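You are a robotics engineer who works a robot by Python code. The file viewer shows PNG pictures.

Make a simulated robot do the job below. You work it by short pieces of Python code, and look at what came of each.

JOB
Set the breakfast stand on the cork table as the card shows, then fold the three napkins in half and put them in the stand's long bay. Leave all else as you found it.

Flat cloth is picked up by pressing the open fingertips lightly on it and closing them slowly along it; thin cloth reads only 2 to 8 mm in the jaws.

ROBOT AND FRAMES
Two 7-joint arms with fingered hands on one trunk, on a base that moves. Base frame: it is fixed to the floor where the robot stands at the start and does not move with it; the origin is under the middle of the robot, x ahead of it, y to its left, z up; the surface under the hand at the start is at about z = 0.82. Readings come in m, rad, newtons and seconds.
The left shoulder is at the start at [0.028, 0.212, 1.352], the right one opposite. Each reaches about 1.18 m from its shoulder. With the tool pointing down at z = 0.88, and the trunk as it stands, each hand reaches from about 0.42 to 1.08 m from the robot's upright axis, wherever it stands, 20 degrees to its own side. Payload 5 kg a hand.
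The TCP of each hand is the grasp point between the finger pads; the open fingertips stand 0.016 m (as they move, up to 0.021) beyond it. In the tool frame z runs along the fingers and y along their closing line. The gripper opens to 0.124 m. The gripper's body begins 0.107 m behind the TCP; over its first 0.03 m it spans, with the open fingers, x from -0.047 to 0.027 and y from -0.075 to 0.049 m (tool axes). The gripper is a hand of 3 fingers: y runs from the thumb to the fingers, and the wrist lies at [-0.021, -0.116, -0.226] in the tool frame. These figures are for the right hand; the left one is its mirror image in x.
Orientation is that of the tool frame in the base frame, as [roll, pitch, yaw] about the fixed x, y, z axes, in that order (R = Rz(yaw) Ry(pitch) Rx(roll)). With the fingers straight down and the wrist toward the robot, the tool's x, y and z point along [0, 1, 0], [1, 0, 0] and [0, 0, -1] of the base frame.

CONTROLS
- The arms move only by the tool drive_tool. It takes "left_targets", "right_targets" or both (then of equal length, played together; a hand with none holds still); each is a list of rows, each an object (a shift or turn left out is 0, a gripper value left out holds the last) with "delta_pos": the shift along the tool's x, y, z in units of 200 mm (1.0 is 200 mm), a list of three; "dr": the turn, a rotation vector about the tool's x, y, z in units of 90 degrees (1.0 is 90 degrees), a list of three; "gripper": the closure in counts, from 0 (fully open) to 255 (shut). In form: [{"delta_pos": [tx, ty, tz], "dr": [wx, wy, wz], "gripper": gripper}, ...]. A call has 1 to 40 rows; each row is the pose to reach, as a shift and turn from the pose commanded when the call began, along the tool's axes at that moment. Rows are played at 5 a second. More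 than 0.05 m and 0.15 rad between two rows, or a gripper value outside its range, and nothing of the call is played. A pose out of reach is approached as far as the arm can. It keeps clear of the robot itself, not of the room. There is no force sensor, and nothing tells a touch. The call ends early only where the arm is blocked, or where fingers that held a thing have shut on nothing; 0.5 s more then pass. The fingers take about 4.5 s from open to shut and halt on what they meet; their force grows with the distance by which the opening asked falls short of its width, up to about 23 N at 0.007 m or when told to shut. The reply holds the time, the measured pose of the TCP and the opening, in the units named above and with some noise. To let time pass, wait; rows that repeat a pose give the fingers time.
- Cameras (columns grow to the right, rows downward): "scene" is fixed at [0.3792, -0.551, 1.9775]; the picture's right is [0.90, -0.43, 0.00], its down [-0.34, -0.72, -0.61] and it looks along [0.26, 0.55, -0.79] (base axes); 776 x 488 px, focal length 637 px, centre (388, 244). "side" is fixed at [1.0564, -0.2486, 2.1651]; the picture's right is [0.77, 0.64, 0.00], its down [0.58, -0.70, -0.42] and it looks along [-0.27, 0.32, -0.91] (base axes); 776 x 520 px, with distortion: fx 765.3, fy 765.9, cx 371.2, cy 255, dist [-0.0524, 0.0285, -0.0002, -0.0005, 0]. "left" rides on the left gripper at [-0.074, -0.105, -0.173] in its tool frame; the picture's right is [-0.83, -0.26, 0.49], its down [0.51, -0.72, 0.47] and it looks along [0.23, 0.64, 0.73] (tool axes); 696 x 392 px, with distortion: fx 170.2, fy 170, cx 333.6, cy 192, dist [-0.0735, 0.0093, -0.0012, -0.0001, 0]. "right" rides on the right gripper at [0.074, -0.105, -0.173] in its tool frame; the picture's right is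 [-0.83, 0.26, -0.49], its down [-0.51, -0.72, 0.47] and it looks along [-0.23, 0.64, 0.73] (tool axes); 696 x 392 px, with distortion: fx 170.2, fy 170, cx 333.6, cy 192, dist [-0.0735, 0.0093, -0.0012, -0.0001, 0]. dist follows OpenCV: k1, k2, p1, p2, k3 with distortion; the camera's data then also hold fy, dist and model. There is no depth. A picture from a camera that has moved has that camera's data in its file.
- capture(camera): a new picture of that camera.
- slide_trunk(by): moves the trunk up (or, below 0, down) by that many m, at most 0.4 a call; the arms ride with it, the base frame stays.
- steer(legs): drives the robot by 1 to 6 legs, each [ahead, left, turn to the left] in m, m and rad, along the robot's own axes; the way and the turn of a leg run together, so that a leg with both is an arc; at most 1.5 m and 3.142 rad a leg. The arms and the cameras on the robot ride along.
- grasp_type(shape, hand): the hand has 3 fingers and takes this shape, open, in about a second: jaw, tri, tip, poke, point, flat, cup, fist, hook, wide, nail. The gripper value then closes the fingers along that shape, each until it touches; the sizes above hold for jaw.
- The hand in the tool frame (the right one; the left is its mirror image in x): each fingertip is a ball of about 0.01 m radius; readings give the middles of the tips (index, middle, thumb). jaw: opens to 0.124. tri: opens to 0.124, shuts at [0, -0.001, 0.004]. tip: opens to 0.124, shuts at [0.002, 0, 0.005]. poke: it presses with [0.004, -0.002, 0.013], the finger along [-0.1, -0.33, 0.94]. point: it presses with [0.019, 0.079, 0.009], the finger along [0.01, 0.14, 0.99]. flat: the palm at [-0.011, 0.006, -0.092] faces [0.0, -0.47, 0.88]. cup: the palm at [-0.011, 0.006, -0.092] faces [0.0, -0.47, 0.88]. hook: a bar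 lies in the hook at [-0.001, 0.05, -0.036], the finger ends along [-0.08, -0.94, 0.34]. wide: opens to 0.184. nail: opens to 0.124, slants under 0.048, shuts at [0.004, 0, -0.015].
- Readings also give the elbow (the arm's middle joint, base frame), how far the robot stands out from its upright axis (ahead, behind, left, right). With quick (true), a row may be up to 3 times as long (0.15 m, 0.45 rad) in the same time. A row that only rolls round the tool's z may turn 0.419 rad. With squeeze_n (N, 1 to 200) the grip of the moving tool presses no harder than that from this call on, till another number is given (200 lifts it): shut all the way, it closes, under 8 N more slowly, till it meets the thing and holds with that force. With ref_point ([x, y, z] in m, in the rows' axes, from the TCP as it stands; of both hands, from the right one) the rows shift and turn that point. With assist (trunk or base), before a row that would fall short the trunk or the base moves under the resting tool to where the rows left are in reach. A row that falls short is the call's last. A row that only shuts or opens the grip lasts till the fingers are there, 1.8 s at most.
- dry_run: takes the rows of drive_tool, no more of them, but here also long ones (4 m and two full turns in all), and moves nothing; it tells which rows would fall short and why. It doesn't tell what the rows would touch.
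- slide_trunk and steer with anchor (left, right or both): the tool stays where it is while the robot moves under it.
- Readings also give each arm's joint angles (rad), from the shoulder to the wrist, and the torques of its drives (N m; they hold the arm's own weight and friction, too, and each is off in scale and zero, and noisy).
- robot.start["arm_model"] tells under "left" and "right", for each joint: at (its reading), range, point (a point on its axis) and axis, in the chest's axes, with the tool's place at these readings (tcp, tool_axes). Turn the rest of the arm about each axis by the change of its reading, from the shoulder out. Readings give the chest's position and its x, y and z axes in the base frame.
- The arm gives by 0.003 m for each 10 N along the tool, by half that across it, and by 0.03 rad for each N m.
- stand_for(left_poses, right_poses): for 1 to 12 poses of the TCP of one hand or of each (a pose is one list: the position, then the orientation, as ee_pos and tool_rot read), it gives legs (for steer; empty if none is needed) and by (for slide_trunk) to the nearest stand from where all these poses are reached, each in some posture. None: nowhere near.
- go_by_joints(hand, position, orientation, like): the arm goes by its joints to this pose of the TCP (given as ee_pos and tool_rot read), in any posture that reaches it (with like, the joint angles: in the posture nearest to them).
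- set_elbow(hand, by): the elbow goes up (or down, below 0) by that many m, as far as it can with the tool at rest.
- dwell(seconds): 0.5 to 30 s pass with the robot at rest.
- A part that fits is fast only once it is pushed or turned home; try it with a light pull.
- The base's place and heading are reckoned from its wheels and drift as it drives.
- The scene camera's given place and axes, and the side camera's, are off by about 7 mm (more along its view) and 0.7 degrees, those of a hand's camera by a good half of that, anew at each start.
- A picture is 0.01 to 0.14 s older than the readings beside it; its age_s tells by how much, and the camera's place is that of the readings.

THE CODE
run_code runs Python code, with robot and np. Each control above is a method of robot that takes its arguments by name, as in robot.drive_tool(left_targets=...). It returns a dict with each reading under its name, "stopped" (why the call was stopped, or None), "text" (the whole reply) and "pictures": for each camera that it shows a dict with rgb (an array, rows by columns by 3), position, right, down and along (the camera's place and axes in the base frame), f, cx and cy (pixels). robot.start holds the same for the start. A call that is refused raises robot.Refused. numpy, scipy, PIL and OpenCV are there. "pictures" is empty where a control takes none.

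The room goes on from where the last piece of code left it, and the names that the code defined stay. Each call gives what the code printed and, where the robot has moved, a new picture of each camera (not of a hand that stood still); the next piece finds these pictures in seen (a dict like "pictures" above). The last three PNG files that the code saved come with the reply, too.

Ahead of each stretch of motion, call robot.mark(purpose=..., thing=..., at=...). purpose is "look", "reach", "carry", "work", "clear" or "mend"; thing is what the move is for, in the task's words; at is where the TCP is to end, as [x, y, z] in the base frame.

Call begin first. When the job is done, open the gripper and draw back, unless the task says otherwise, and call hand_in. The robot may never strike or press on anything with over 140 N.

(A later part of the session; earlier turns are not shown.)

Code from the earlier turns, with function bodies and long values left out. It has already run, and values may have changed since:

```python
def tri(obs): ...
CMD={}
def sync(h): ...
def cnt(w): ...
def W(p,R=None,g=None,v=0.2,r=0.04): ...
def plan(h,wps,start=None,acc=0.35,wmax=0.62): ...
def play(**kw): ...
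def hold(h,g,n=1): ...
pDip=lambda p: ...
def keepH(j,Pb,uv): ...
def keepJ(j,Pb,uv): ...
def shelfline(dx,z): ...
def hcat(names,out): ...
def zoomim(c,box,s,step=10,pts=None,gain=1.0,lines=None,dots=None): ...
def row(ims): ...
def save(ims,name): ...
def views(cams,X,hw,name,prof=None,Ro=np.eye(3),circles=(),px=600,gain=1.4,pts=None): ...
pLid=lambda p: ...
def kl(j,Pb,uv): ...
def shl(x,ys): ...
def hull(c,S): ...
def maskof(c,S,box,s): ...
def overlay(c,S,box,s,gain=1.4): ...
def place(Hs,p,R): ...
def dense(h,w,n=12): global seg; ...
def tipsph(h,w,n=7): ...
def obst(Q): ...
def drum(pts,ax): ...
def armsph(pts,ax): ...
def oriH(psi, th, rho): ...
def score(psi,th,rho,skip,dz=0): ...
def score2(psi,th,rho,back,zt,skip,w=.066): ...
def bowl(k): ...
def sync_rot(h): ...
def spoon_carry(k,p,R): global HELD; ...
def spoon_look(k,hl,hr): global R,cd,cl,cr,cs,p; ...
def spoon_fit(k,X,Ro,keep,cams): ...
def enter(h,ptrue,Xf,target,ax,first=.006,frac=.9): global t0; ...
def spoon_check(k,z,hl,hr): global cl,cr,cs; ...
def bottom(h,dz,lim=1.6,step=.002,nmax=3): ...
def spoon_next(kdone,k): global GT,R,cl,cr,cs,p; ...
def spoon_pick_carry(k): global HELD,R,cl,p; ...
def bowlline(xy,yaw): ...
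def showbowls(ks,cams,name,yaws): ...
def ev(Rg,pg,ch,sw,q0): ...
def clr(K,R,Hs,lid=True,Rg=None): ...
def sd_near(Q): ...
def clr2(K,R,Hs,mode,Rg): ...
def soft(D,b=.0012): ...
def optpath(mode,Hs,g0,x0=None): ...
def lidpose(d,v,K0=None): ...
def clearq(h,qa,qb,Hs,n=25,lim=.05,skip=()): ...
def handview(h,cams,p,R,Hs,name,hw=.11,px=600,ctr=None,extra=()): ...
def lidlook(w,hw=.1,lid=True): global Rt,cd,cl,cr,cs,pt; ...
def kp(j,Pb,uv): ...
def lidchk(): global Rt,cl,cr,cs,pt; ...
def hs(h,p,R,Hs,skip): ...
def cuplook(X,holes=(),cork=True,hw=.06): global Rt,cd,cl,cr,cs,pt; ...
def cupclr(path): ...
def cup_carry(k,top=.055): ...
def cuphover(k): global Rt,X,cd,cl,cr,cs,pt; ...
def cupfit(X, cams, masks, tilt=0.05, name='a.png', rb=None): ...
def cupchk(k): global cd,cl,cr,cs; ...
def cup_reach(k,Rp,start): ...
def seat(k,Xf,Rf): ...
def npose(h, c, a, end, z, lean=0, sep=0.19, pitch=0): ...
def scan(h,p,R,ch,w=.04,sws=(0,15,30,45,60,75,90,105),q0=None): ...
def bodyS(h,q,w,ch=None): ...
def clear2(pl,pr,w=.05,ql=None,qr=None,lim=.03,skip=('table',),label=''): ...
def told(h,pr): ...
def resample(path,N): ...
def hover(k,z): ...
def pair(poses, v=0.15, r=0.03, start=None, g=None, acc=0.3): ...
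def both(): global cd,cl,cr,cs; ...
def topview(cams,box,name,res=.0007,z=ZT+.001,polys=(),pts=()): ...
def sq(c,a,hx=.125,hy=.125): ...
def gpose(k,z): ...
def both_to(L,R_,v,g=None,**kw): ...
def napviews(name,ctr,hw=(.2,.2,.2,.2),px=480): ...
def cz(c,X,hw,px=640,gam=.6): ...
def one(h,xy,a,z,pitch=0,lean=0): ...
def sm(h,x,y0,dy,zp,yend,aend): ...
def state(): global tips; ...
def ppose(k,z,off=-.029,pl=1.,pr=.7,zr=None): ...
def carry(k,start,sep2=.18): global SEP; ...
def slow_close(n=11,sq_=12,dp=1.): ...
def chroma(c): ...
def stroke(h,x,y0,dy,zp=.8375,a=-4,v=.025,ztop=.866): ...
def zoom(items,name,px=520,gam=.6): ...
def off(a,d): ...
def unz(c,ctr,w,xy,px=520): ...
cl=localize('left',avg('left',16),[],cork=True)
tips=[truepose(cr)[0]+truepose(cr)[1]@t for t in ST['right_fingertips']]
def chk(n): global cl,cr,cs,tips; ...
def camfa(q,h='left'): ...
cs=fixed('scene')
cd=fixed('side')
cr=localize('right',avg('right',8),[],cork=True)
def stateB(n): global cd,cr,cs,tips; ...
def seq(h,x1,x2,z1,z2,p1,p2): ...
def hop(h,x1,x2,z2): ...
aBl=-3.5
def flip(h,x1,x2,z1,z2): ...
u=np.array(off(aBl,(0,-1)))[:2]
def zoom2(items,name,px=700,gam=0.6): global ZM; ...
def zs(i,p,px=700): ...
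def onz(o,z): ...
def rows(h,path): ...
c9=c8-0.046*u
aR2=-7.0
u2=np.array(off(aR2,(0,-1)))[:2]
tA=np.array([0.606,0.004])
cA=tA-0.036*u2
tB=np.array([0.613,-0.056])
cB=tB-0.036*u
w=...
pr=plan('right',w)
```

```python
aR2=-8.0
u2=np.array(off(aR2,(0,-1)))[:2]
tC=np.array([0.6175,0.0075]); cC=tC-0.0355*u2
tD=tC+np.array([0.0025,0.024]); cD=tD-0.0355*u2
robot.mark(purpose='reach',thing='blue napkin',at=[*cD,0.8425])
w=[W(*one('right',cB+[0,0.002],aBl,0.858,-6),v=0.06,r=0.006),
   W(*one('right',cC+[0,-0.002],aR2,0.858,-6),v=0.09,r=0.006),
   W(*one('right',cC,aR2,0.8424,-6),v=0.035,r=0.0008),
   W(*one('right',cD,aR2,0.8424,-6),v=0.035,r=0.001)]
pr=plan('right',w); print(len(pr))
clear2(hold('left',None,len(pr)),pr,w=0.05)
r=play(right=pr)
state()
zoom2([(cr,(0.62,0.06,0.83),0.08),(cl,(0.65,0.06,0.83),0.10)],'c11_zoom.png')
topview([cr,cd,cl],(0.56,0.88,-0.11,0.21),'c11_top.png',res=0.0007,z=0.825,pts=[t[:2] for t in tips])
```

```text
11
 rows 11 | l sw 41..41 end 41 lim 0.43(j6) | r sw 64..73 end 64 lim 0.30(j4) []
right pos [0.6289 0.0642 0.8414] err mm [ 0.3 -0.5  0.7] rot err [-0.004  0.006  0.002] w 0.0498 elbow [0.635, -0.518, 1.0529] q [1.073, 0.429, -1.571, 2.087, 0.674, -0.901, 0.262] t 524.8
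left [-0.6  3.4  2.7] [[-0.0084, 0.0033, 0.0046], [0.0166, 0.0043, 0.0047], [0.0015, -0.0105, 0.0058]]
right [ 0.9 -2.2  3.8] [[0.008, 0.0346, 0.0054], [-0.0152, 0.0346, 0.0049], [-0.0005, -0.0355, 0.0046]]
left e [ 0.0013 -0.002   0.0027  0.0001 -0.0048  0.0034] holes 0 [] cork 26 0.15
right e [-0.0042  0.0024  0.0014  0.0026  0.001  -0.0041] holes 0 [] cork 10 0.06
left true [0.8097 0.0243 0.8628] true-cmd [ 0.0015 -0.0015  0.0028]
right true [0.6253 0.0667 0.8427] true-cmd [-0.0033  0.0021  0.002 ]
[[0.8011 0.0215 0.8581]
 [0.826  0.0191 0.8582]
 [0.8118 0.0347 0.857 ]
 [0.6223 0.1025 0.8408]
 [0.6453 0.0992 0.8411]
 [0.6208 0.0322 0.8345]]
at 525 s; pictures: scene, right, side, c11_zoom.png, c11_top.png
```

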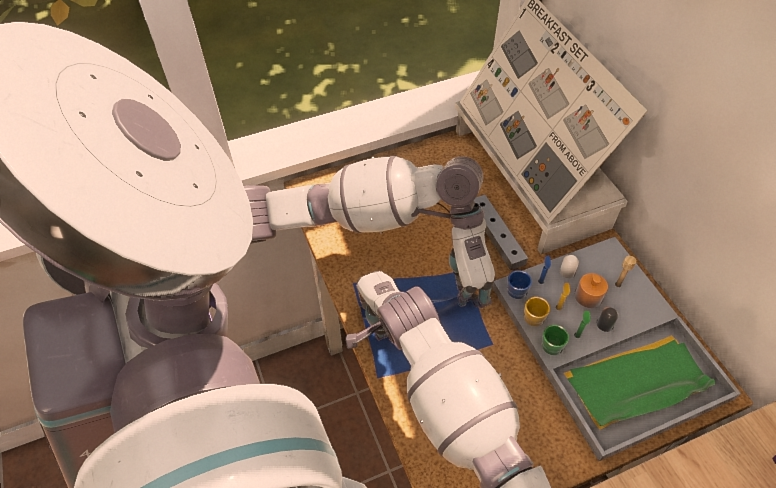

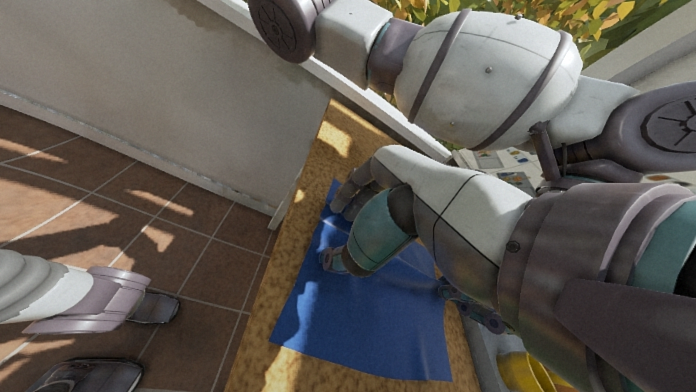

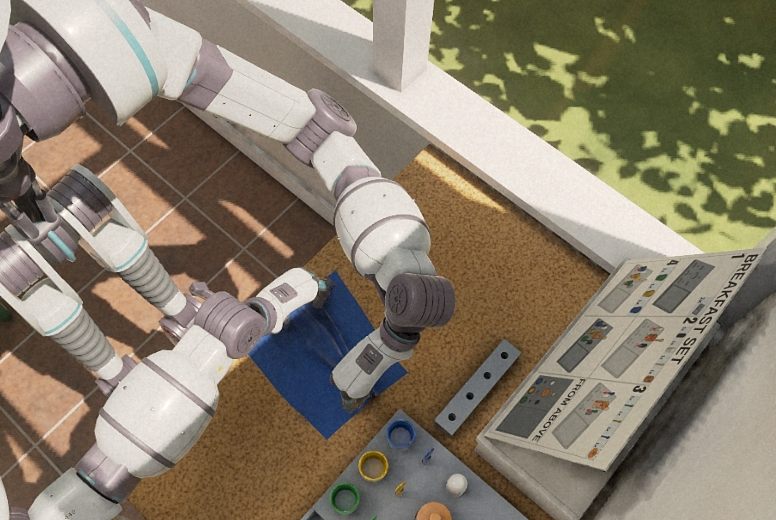

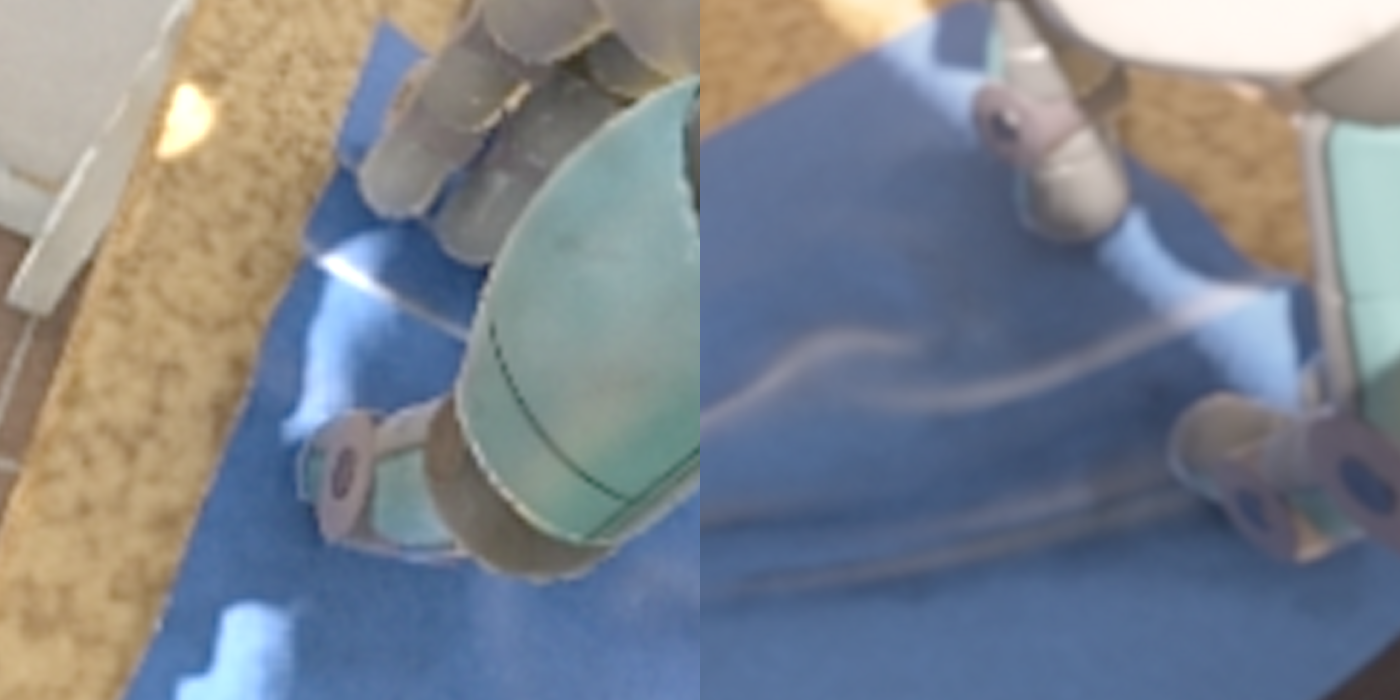

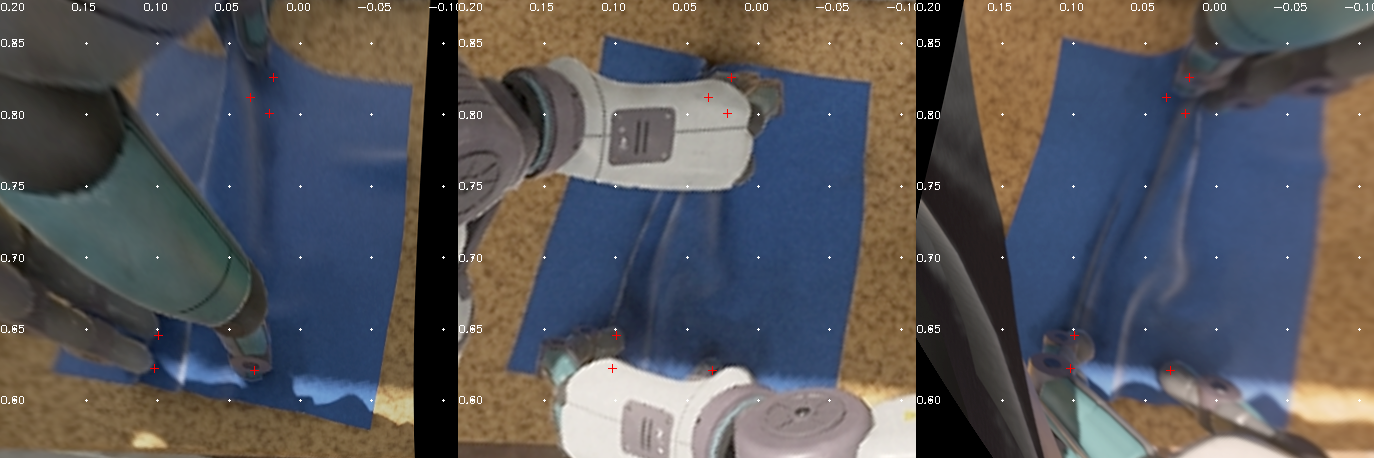

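```python
seq=[]
for s in (0.35,0.7,1.0):
    seq.append((*one('right',cD,aR2,0.8424+(0.8386-0.8424)*s,-6+4.9*s),cnt(0.05)))
for wv in (0.046,0.042,0.038,0.034):
    s=(0.05-wv)/0.03
    seq.append((*one('right',cD-u2*(0.05-wv)/2,aR2,0.8386,-1.1-0.5*s),cnt(wv)))
seq.append(seq[-1])
cE=cD-u2*0.008
robot.mark(purpose='reach',thing='blue napkin',at=[*cE,0.8386])
r=play(right=seq,squeeze_n=12)
state()
zoom2([(cr,(0.622,0.075,0.83),0.06),(cl,(0.635,0.075,0.83),0.07)],'c12_zoom.png')
topview([cr,cd,cl],(0.56,0.88,-0.11,0.21),'c12_top.png',res=0.0007,z=0.825,pts=[t[:2] for t in tips])
```

```text
STOPPED: stopped in row 8 (right hand): the held thing left the tool; the commanded pose is now the measured one
clock: 527.4
left_ee_pos: [0.808, 0.0256, 0.8601]
left_tool_rot: [3.14, -0.002, -0.061]
left_gripper_width: 0.0
left_shape: jaw
left_fingertips: [[-0.0084, 0.0033, 0.0046], [0.0166, 0.0043, 0.0047], [0.0015, -0.0105, 0.0058]]
left_joint angles: [0.531, 0.585, -0.377, 1.871, 1.26, -1.576, -1.037]
left_joint torques: [29.12, 15.02, 9.97, 11.85, 0.82, 0.18, 0.58]
left_elbow: [0.449, 0.3251, 0.974]
right_ee_pos: [0.6303, 0.0733, 0.8387]
right_tool_rot: [3.122, -0.002, 3.004]
right_gripper_width: 0.0342
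right_shape: jaw
right_fingertips: [[0.0084, 0.0259, 0.0049], [-0.0156, 0.0258, 0.0041], [0.0005, -0.03, 0.0041]]
right_joint angles: [1.1, 0.372, -1.58, 2.056, 0.7, -0.993, 0.276]
right_joint torques: [38.52, -4.45, 19.24, 10.69, -0.11, 0.99, 0.19]
right_elbow: [0.649, -0.4911, 1.056]
right joints allow a turn about the tool's z of: [1.92, -1.571]
trunk travel left (down, up): [-0.535, 0.028]
robot x, y, heading: [0.2706, -0.1418, 0.006]
stands out: [0.62, 0.26, 0.56, 0.42]
chest position: [0.2791, -0.1399, 1.3569]
chest axes: [[0.9732, 0.002, -0.2298], [-0.0021, 1.0, 0.0], [0.2298, 0.0005, 0.9732]]
stopped in row 8 (right hand): the held thing left the tool; the commanded pose is now the measured one
right pos [0.6303 0.0733 0.8387] err mm [0.5 0.7 1.8] rot err [-0.004  0.003  0.002] w 0.0342 elbow [0.649, -0.4911, 1.056] q [1.1, 0.372, -1.58, 2.056, 0.7, -0.993, 0.276] t 527.4
left [-0.3  2.8  1.8] [[-0.0084, 0.0033, 0.0046], [0.0166, 0.0043, 0.0047], [0.0015, -0.0105, 0.0058]]
right [0.5 0.6 1.6] [[0.0084, 0.0259, 0.0049], [-0.0156, 0.0258, 0.0041], [0.0005, -0.03, 0.0041]]
left e [ 0.0012 -0.002   0.0025  0.0002 -0.0049  0.0037] holes 0 [] cork 31 0.12
right e [-0.0044  0.0028  0.0019  0.0035  0.0018 -0.0057] holes 0 [] cork 12 0.13
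left true [0.8098 0.0243 0.8628] true-cmd [ 0.0016 -0.0015  0.0028]
right true [0.6269 0.0762 0.8407] true-cmd [-0.0028  0.0036  0.0038]
[[0.8013 0.0215 0.8581]
 [0.8262 0.0191 0.8582]
 [0.8119 0.0347 0.857 ]
 [0.6223 0.1031 0.8363]
 [0.646  0.0996 0.837 ]
 [0.6221 0.0466 0.8359]]
at 528 s; pictures: scene, right, side, c12_zoom.png, c12_top.png
```

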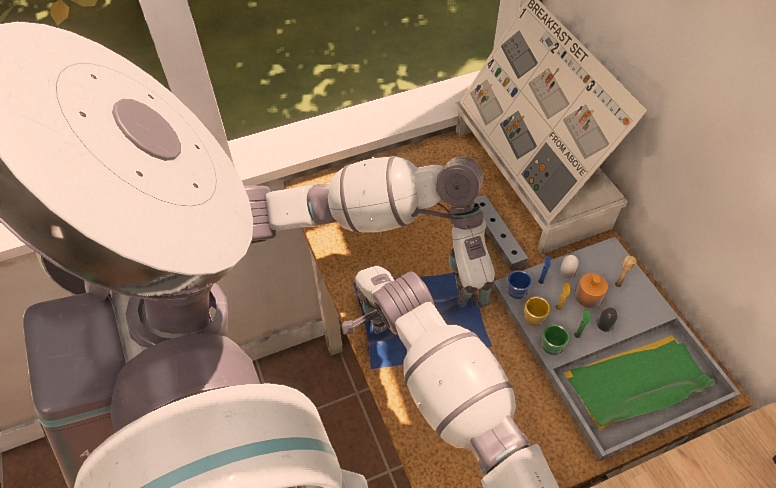

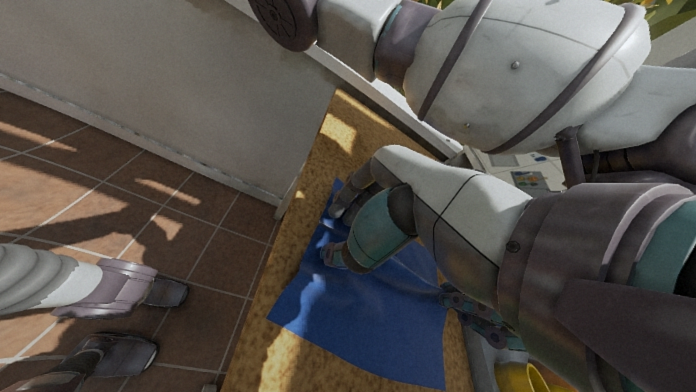

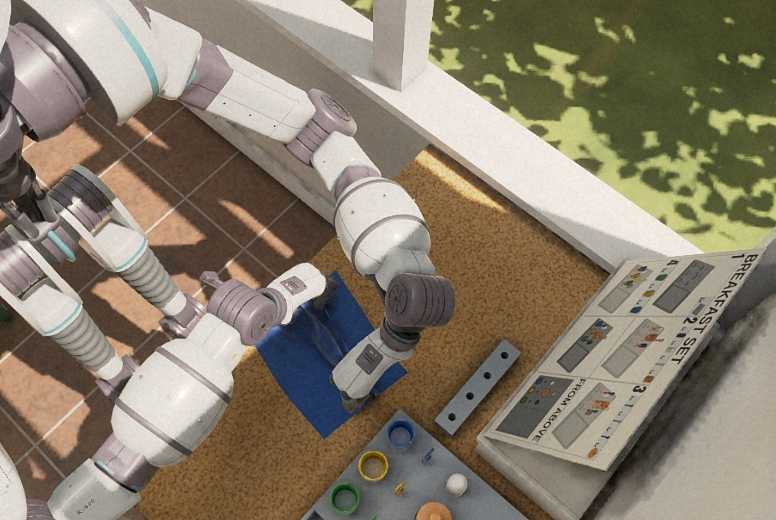

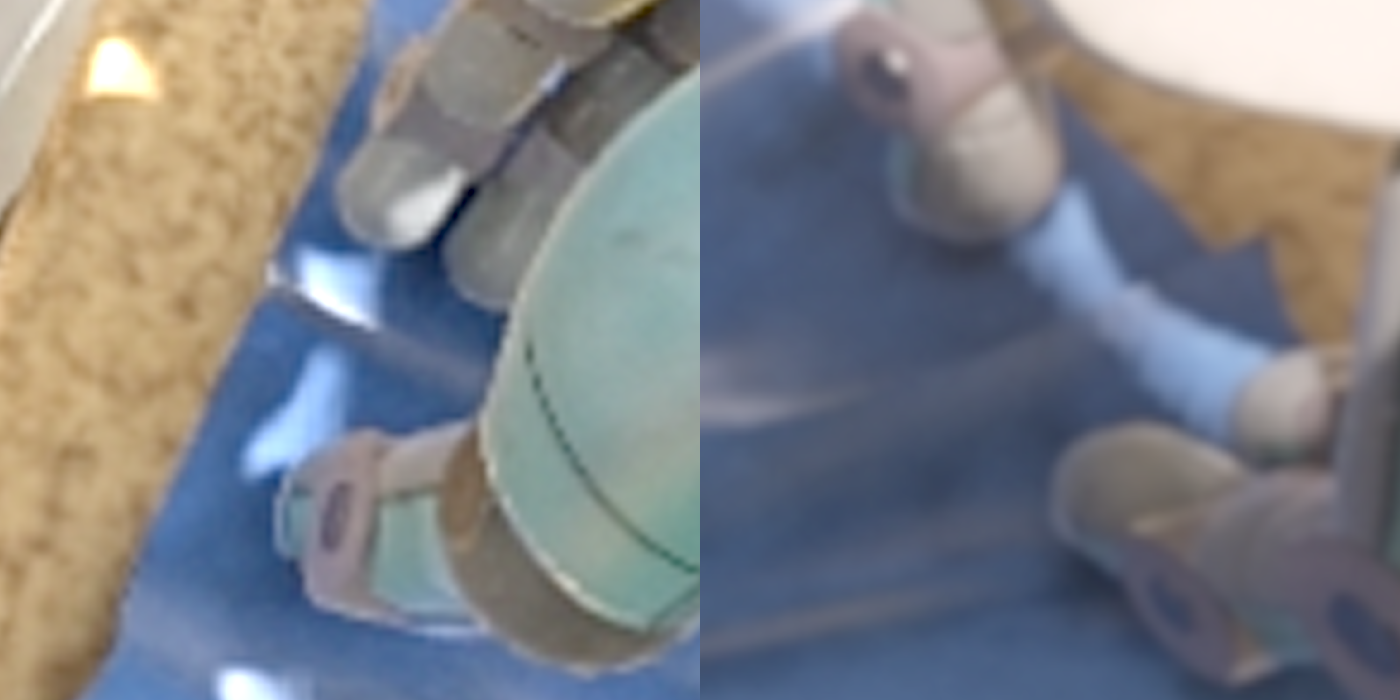

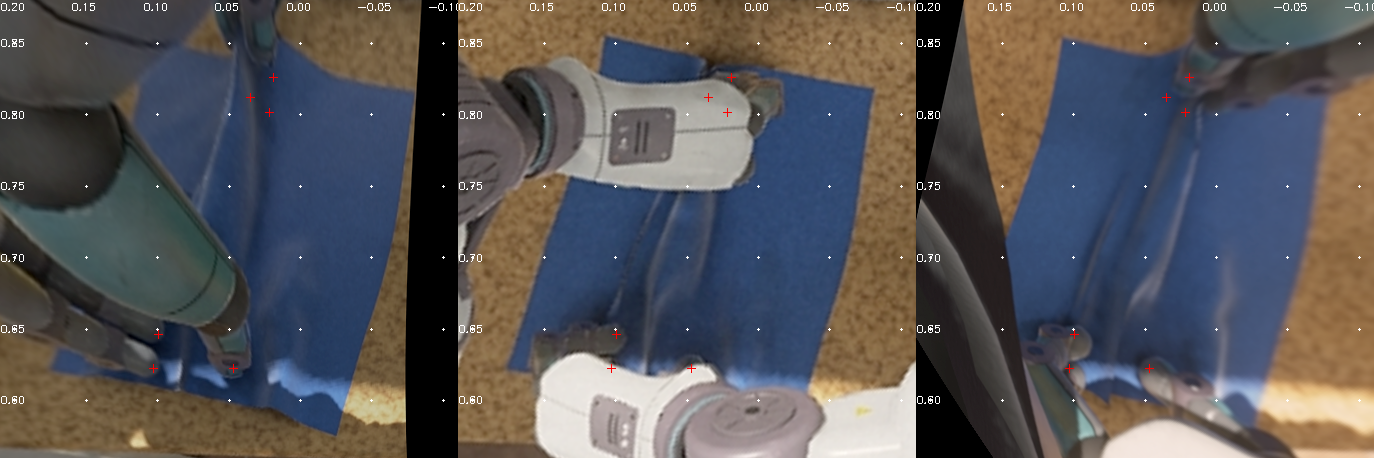

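```python
sync('left'); sync('right'); print(CMD)
print('lip',tri([zs(0,(272,277)),zs(1,(1268,238))]))
print('lip2',tri([zs(0,(372,325)),zs(1,(1140,288))]))
print(onz(zs(1,(1213,250)),0.824), onz(zs(1,(1300,345)),0.824))
zoom2([(cr,(0.612,0.078,0.83),0.03),(cl,(0.615,0.078,0.83),0.04)],'c12_zoom2.png',gam=0.5)
```

```text
{'left': (array([0.808 , 0.0256, 0.8601]), array([[ 0.9981, -0.061 ,  0.0019],
       [-0.061 , -0.9981, -0.0017],
       [ 0.002 ,  0.0016, -1.    ]])), 'right': (array([0.6303, 0.0733, 0.8387]), array([[-0.9905,  0.1372,  0.0007],
       [ 0.1372,  0.9904,  0.0197],
       [ 0.002 ,  0.0196, -0.9998]]))}
lip (array([0.6042, 0.0795, 0.8349]), array([0.1529, 0.4209, 0.2779, 0.0348]))
lip2 (array([0.6226, 0.0765, 0.8367]), array([0.2402, 0.585 , 0.4092, 0.0727]))
[0.6037 0.0734 0.824 ] [0.608  0.0916 0.824 ]
at 528 s; pictures: c12_zoom2.png
```

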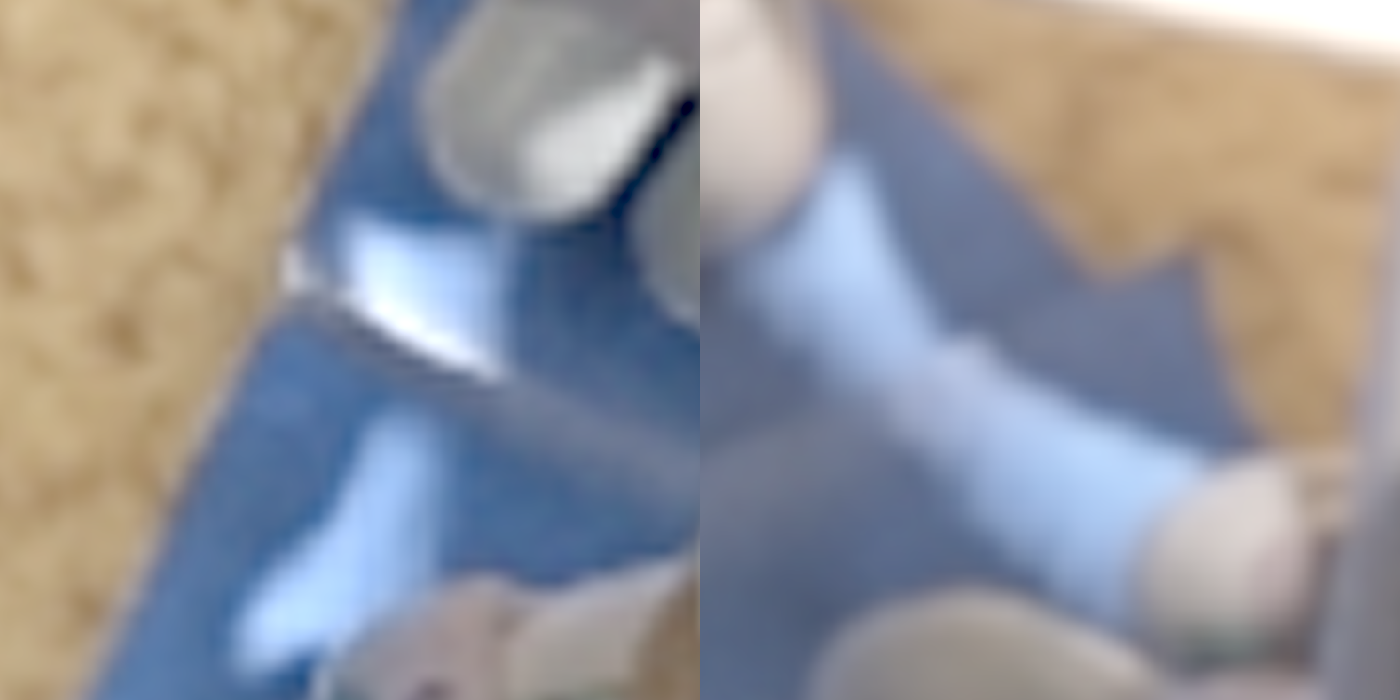

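```python
seq=[(*one('right',cE,aR2,0.8386,-0.4),None)]*2
for wv in (0.030,0.026,0.022):
    seq.append((*one('right',cD-u2*(0.05-wv)/2,aR2,0.8386,-0.4),cnt(wv)))
seq.append(seq[-1])
cF=cD-u2*0.014
robot.mark(purpose='reach',thing='blue napkin',at=[*cF,0.8386])
r=play(right=seq,squeeze_n=12)
if r['stopped']: sync('left'); sync('right')
state()
zoom2([(cr,(0.62,0.082,0.83),0.045),(cl,(0.625,0.082,0.83),0.055)],'c13_zoom.png')
topview([cr,cd,cl],(0.56,0.88,-0.11,0.21),'c13_top.png',res=0.0007,z=0.825,pts=[t[:2] for t in tips])
```

```text
right pos [0.6307 0.0786 0.8365] err mm [ 0.1  0.1 -0.4] rot err [0.004 0.002 0.002] w 0.0193 elbow [0.651, -0.4841, 1.054] q [1.101, 0.356, -1.581, 2.04, 0.703, -1.0, 0.278] t 529.2
left [-0.2  3.2  2. ] [[-0.0084, 0.0033, 0.0046], [0.0166, 0.0043, 0.0047], [0.0015, -0.0105, 0.0058]]
right [-0.3 -1.1  0.5] [[0.0078, 0.0135, 0.003], [-0.0164, 0.0186, 0.0039], [0.0006, -0.0106, 0.0009]]
left e [ 0.0013 -0.0021  0.0025  0.0001 -0.0048  0.0037] holes 0 [] cork 31 0.12
right e [-0.0042  0.0026  0.0021  0.0034  0.0015 -0.0054] holes 0 [] cork 10 0.16
left true [0.8099 0.0243 0.8629] true-cmd [ 0.0019 -0.0013  0.0028]
right true [0.6272 0.0812 0.8389] true-cmd [-0.0034  0.0027  0.002 ]
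[[0.8013 0.0215 0.8582]
 [0.8262 0.0191 0.8583]
 [0.812  0.0347 0.8571]
 [0.6214 0.0957 0.8362]
 [0.646  0.0973 0.8352]
 [0.6251 0.0708 0.8379]]
at 530 s; pictures: scene, right, side, c13_zoom.png, c13_top.png
```

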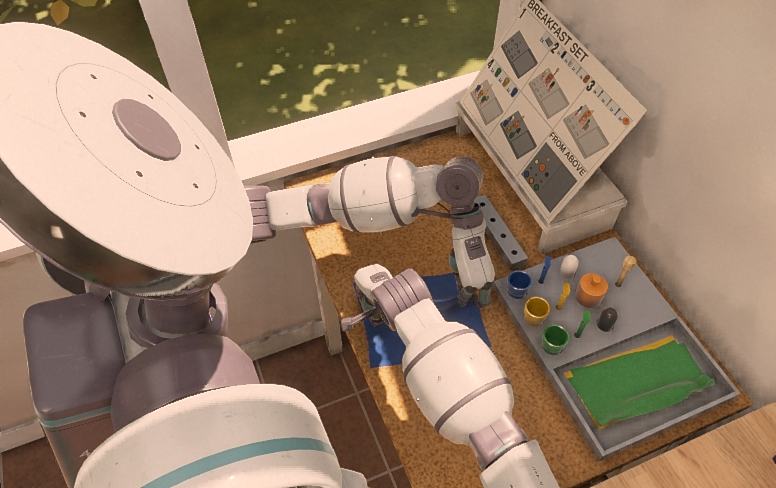

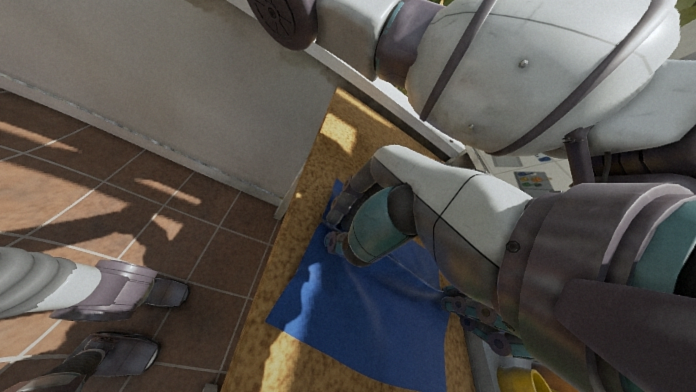

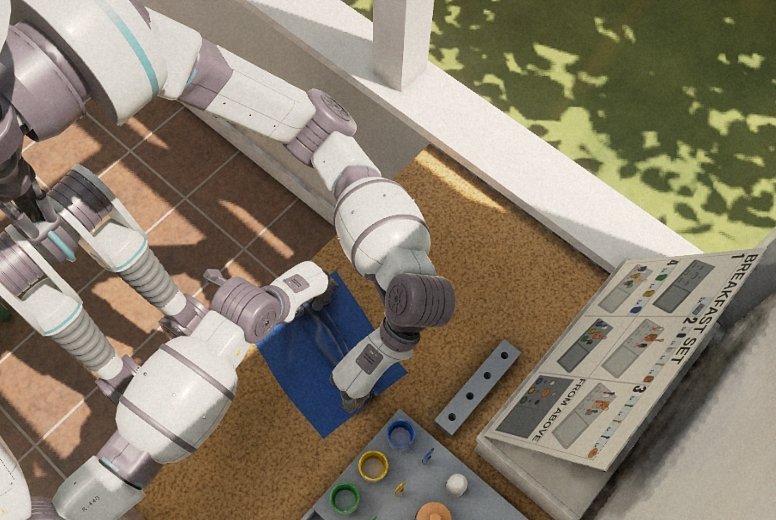

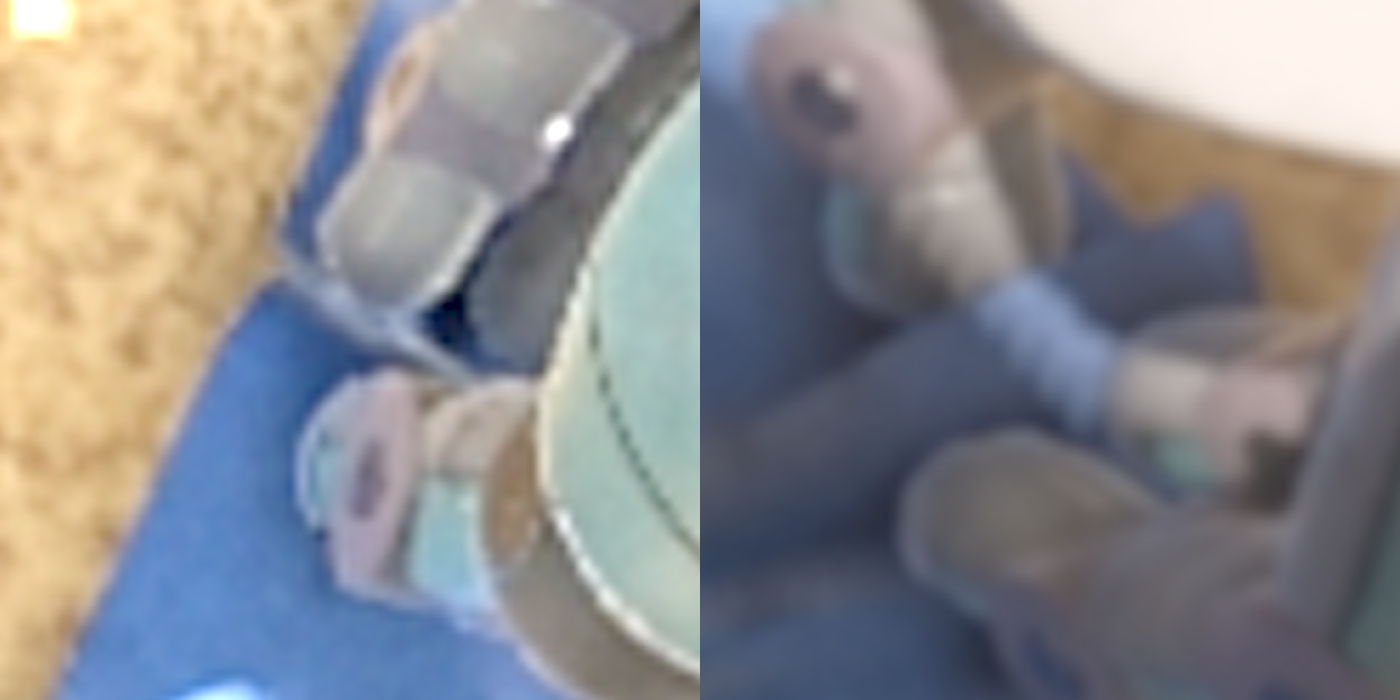

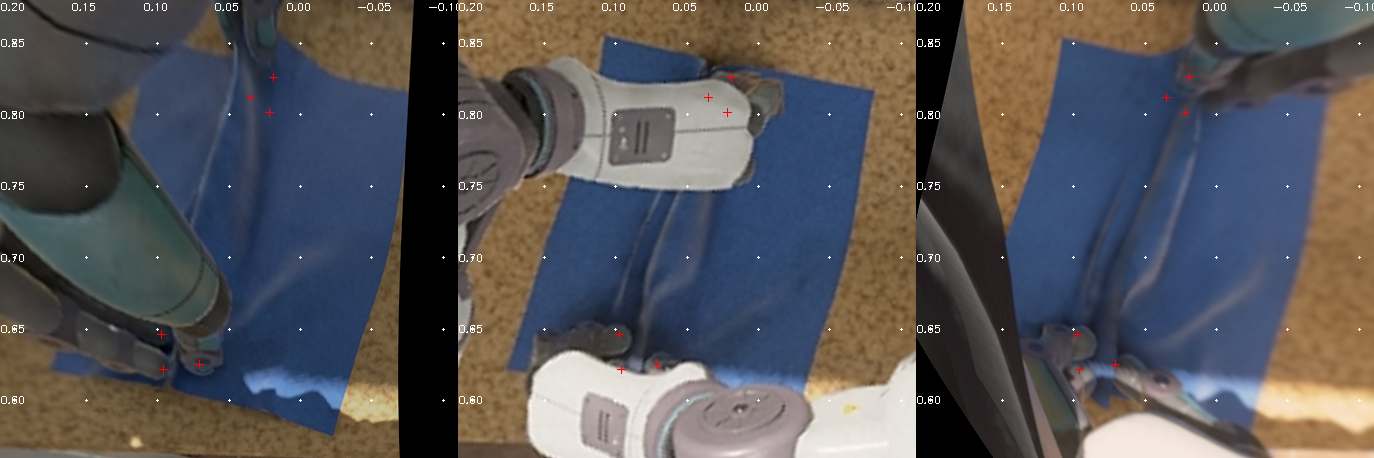

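```python
print('crest',tri([zs(0,(280,243)),zs(1,(1232,200))]))
print('mid',tri([zs(0,(390,318)),zs(1,(1030,275))]))
print('R kink',onz(zs(0,(225,345)),0.824),onz(zs(0,(285,282)),0.824),onz(zs(1,(1150,222)),0.824),onz(zs(1,(1255,305)),0.824))
zoom2([(cr,(0.605,0.075,0.826),0.13),(cs,(0.61,0.075,0.826),0.13)],'c13_zoom2.png',px=760)
```

```text
crest (array([0.6052, 0.0829, 0.8418]), array([0.9248, 2.6896, 1.7305, 0.2441]))
mid (array([0.6234, 0.0785, 0.8394]), array([1.648 , 4.1653, 2.9014, 0.584 ]))
R kink [0.6056 0.0797 0.824 ] [0.612  0.0911 0.824 ] [0.6019 0.074  0.824 ] [0.6029 0.0881 0.824 ]
at 530 s; pictures: c13_zoom2.png
```

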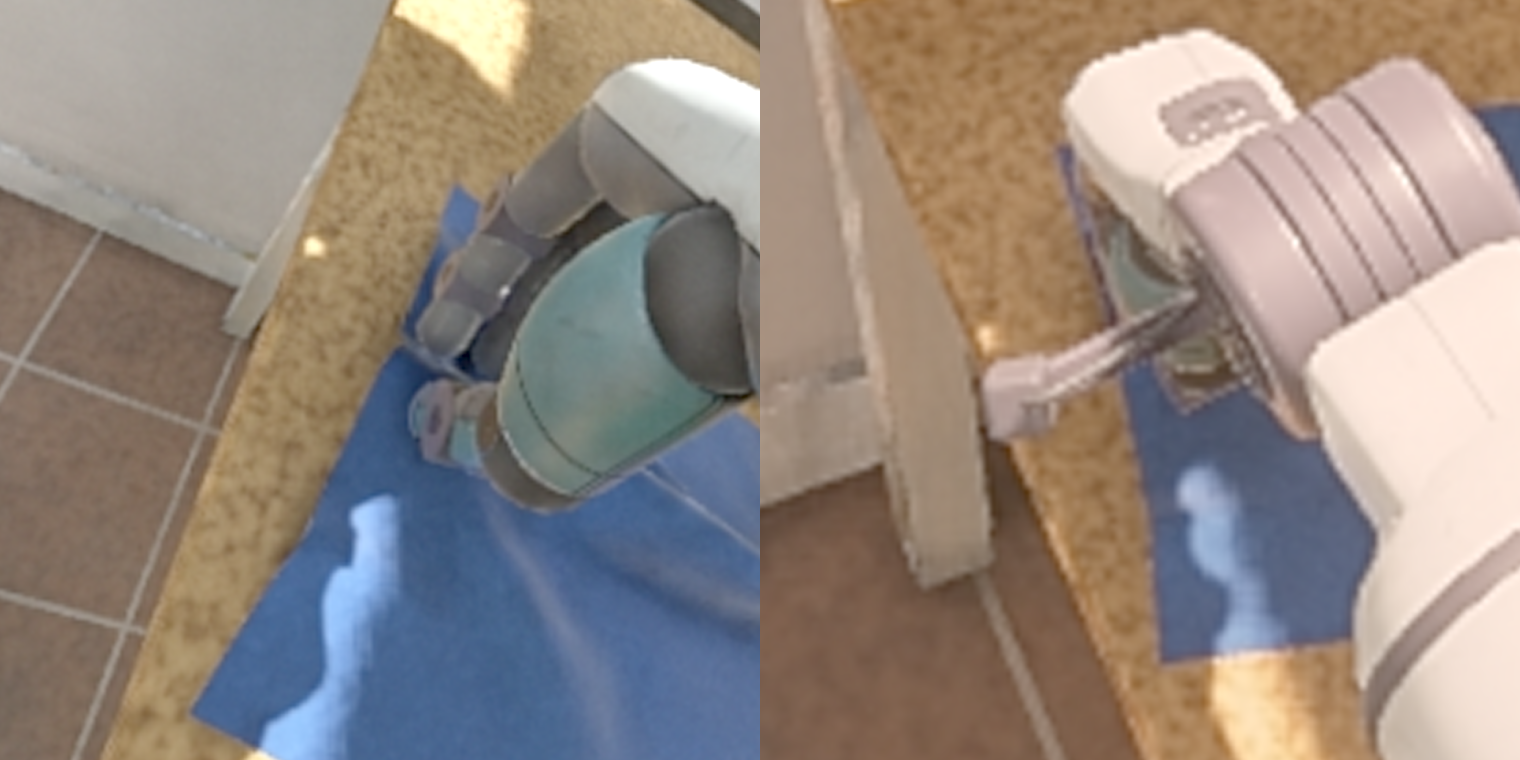

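```python
tG=np.array([0.6135,0.036]); cG=tG-0.041*u2
tH=np.array([0.6150,-0.020]); cH=tH-0.041*u2
robot.mark(purpose='mend',thing='blue napkin',at=[*cH,0.8416])
seq=[(*one('right',cF,aR2,0.843,-1),cnt(0.028))]
for s,wv in zip((0.15,0.3,0.45,0.6,0.75,0.9,1.0),(0.033,0.038,0.043,0.049,0.054,0.06,0.06)):
    seq.append((*one('right',cF+(cG-cF)*s,aR2,0.846+0.003*s,-1-4*s),cnt(wv)))
st=seq[-1][:2]
w=[W(*one('right',cG,aR2,0.8416,-5),v=0.03,r=0.0008),
   W(*one('right',cH,aR2,0.8416,-5),v=0.04,r=0.001)]
pr=seq+plan('right',w,start=st); print(len(pr))
clear2(hold('left',None,len(pr)),pr,w=0.06)
r=play(right=pr)
if r['stopped']: sync('left'); sync('right')
state()
zoom2([(cr,(0.62,0.03,0.83),0.10),(cl,(0.65,0.04,0.83),0.12)],'c14_zoom.png')
topview([cr,cd,cl],(0.56,0.88,-0.11,0.21),'c14_top.png',res=0.0007,z=0.825,pts=[t[:2] for t in tips])
```

```text
17
 rows 17 | l sw 41..41 end 41 lim 0.43(j6) | r sw 63..67 end 67 lim 0.36(j4) []
right pos [0.6242 0.0189 0.8415] err mm [-0.2  0.3  1.6] rot err [-0.004 -0.004  0.003] w 0.0608 elbow [0.6209, -0.5597, 1.0638] q [1.073, 0.525, -1.576, 2.155, 0.677, -0.894, 0.239] t 533.4
left [-0.5  2.7  2.3] [[-0.0084, 0.0033, 0.0046], [0.0166, 0.0043, 0.0047], [0.0015, -0.0105, 0.0058]]
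right [-0.2  2.1  4.9] [[0.0075, 0.0386, 0.005], [-0.0161, 0.0397, 0.0049], [0.0001, -0.0418, 0.0041]]
left e [ 0.0012 -0.002   0.0026  0.0002 -0.0045  0.0034] holes 0 [] cork 29 0.2
right e [-0.0043  0.0026  0.0023  0.0051  0.0039 -0.004 ] holes 0 [] cork 24 0.08
left true [0.8096 0.0246 0.8628] true-cmd [ 0.0016 -0.001   0.0027]
right true [0.6213 0.0216 0.8435] true-cmd [-0.0031  0.003   0.0036]
[[ 0.8011  0.0218  0.8581]
 [ 0.826   0.0194  0.8582]
 [ 0.8118  0.035   0.857 ]
 [ 0.6193  0.0612  0.8419]
 [ 0.6428  0.0589  0.8421]
 [ 0.6154 -0.0193  0.8358]]
at 534 s; pictures: scene, right, side, c14_zoom.png, c14_top.png
```

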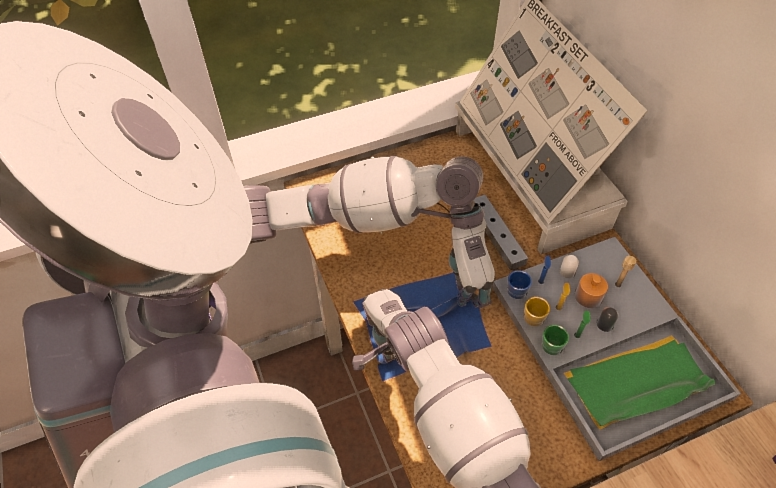

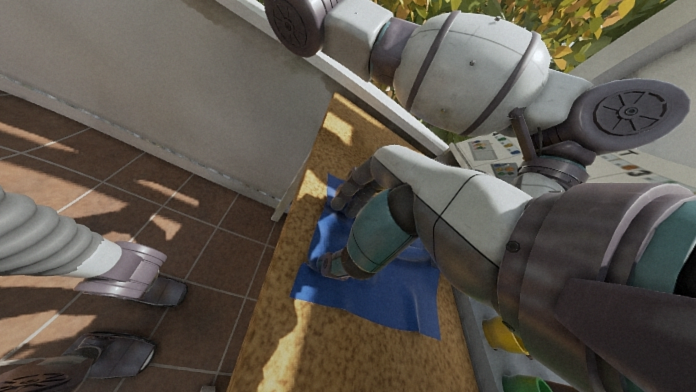

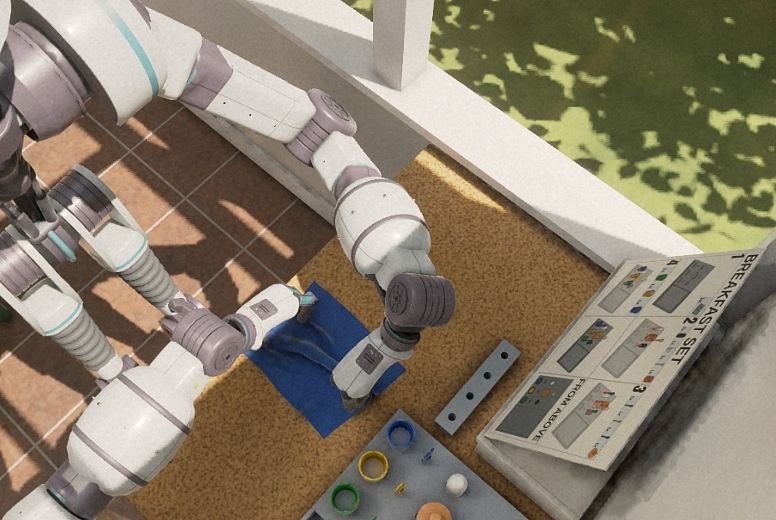

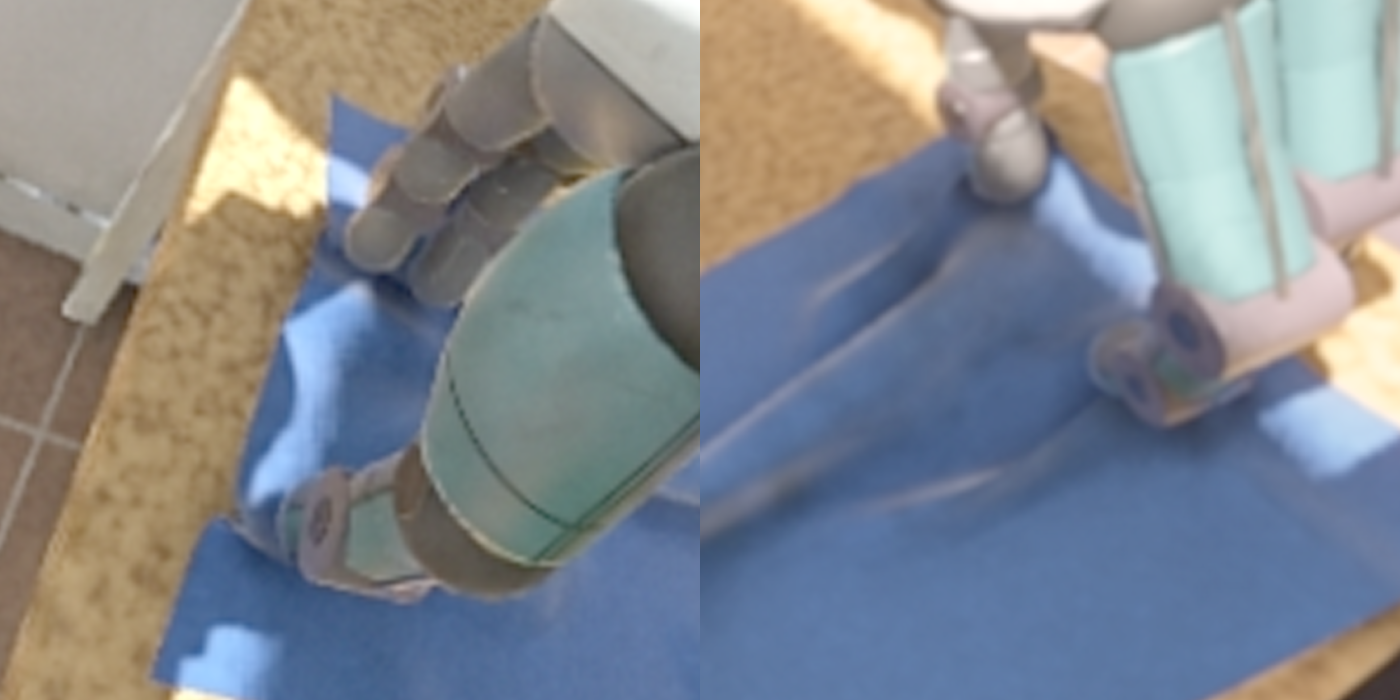

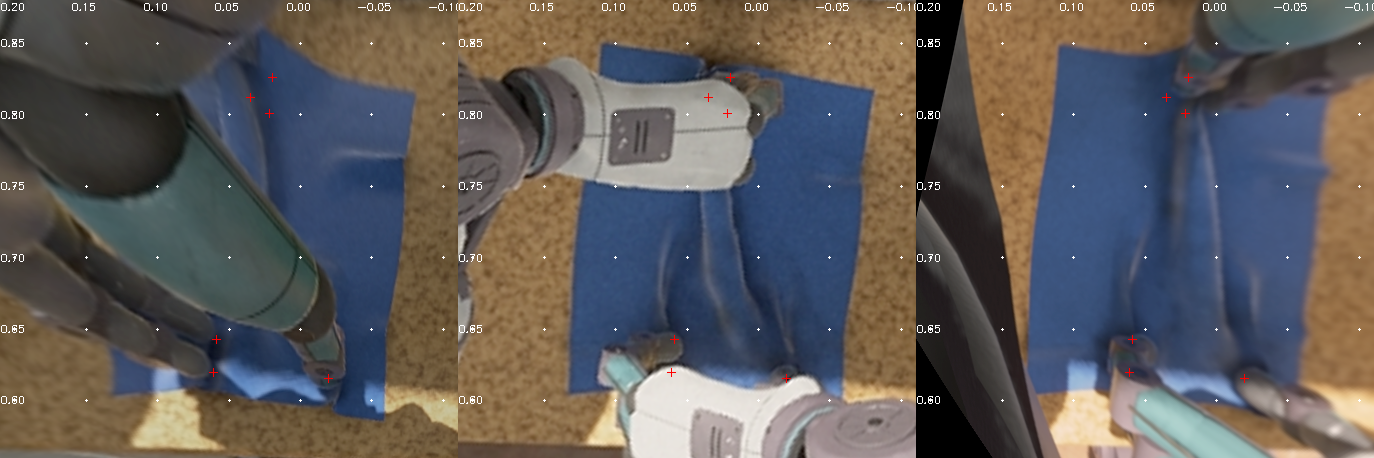

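```python
zoom2([(cr,(0.612,0.05,0.828),0.045),(cl,(0.63,0.045,0.83),0.065)],'c14_zoom2.png',gam=0.5)
zoom2([(cd,(0.66,0.04,0.828),0.09),(cs,(0.615,0.045,0.83),0.08)],'c14_zoom3.png',gam=0.6)
```

```text
at 534 s; pictures: c14_zoom2.png, c14_zoom3.png
```

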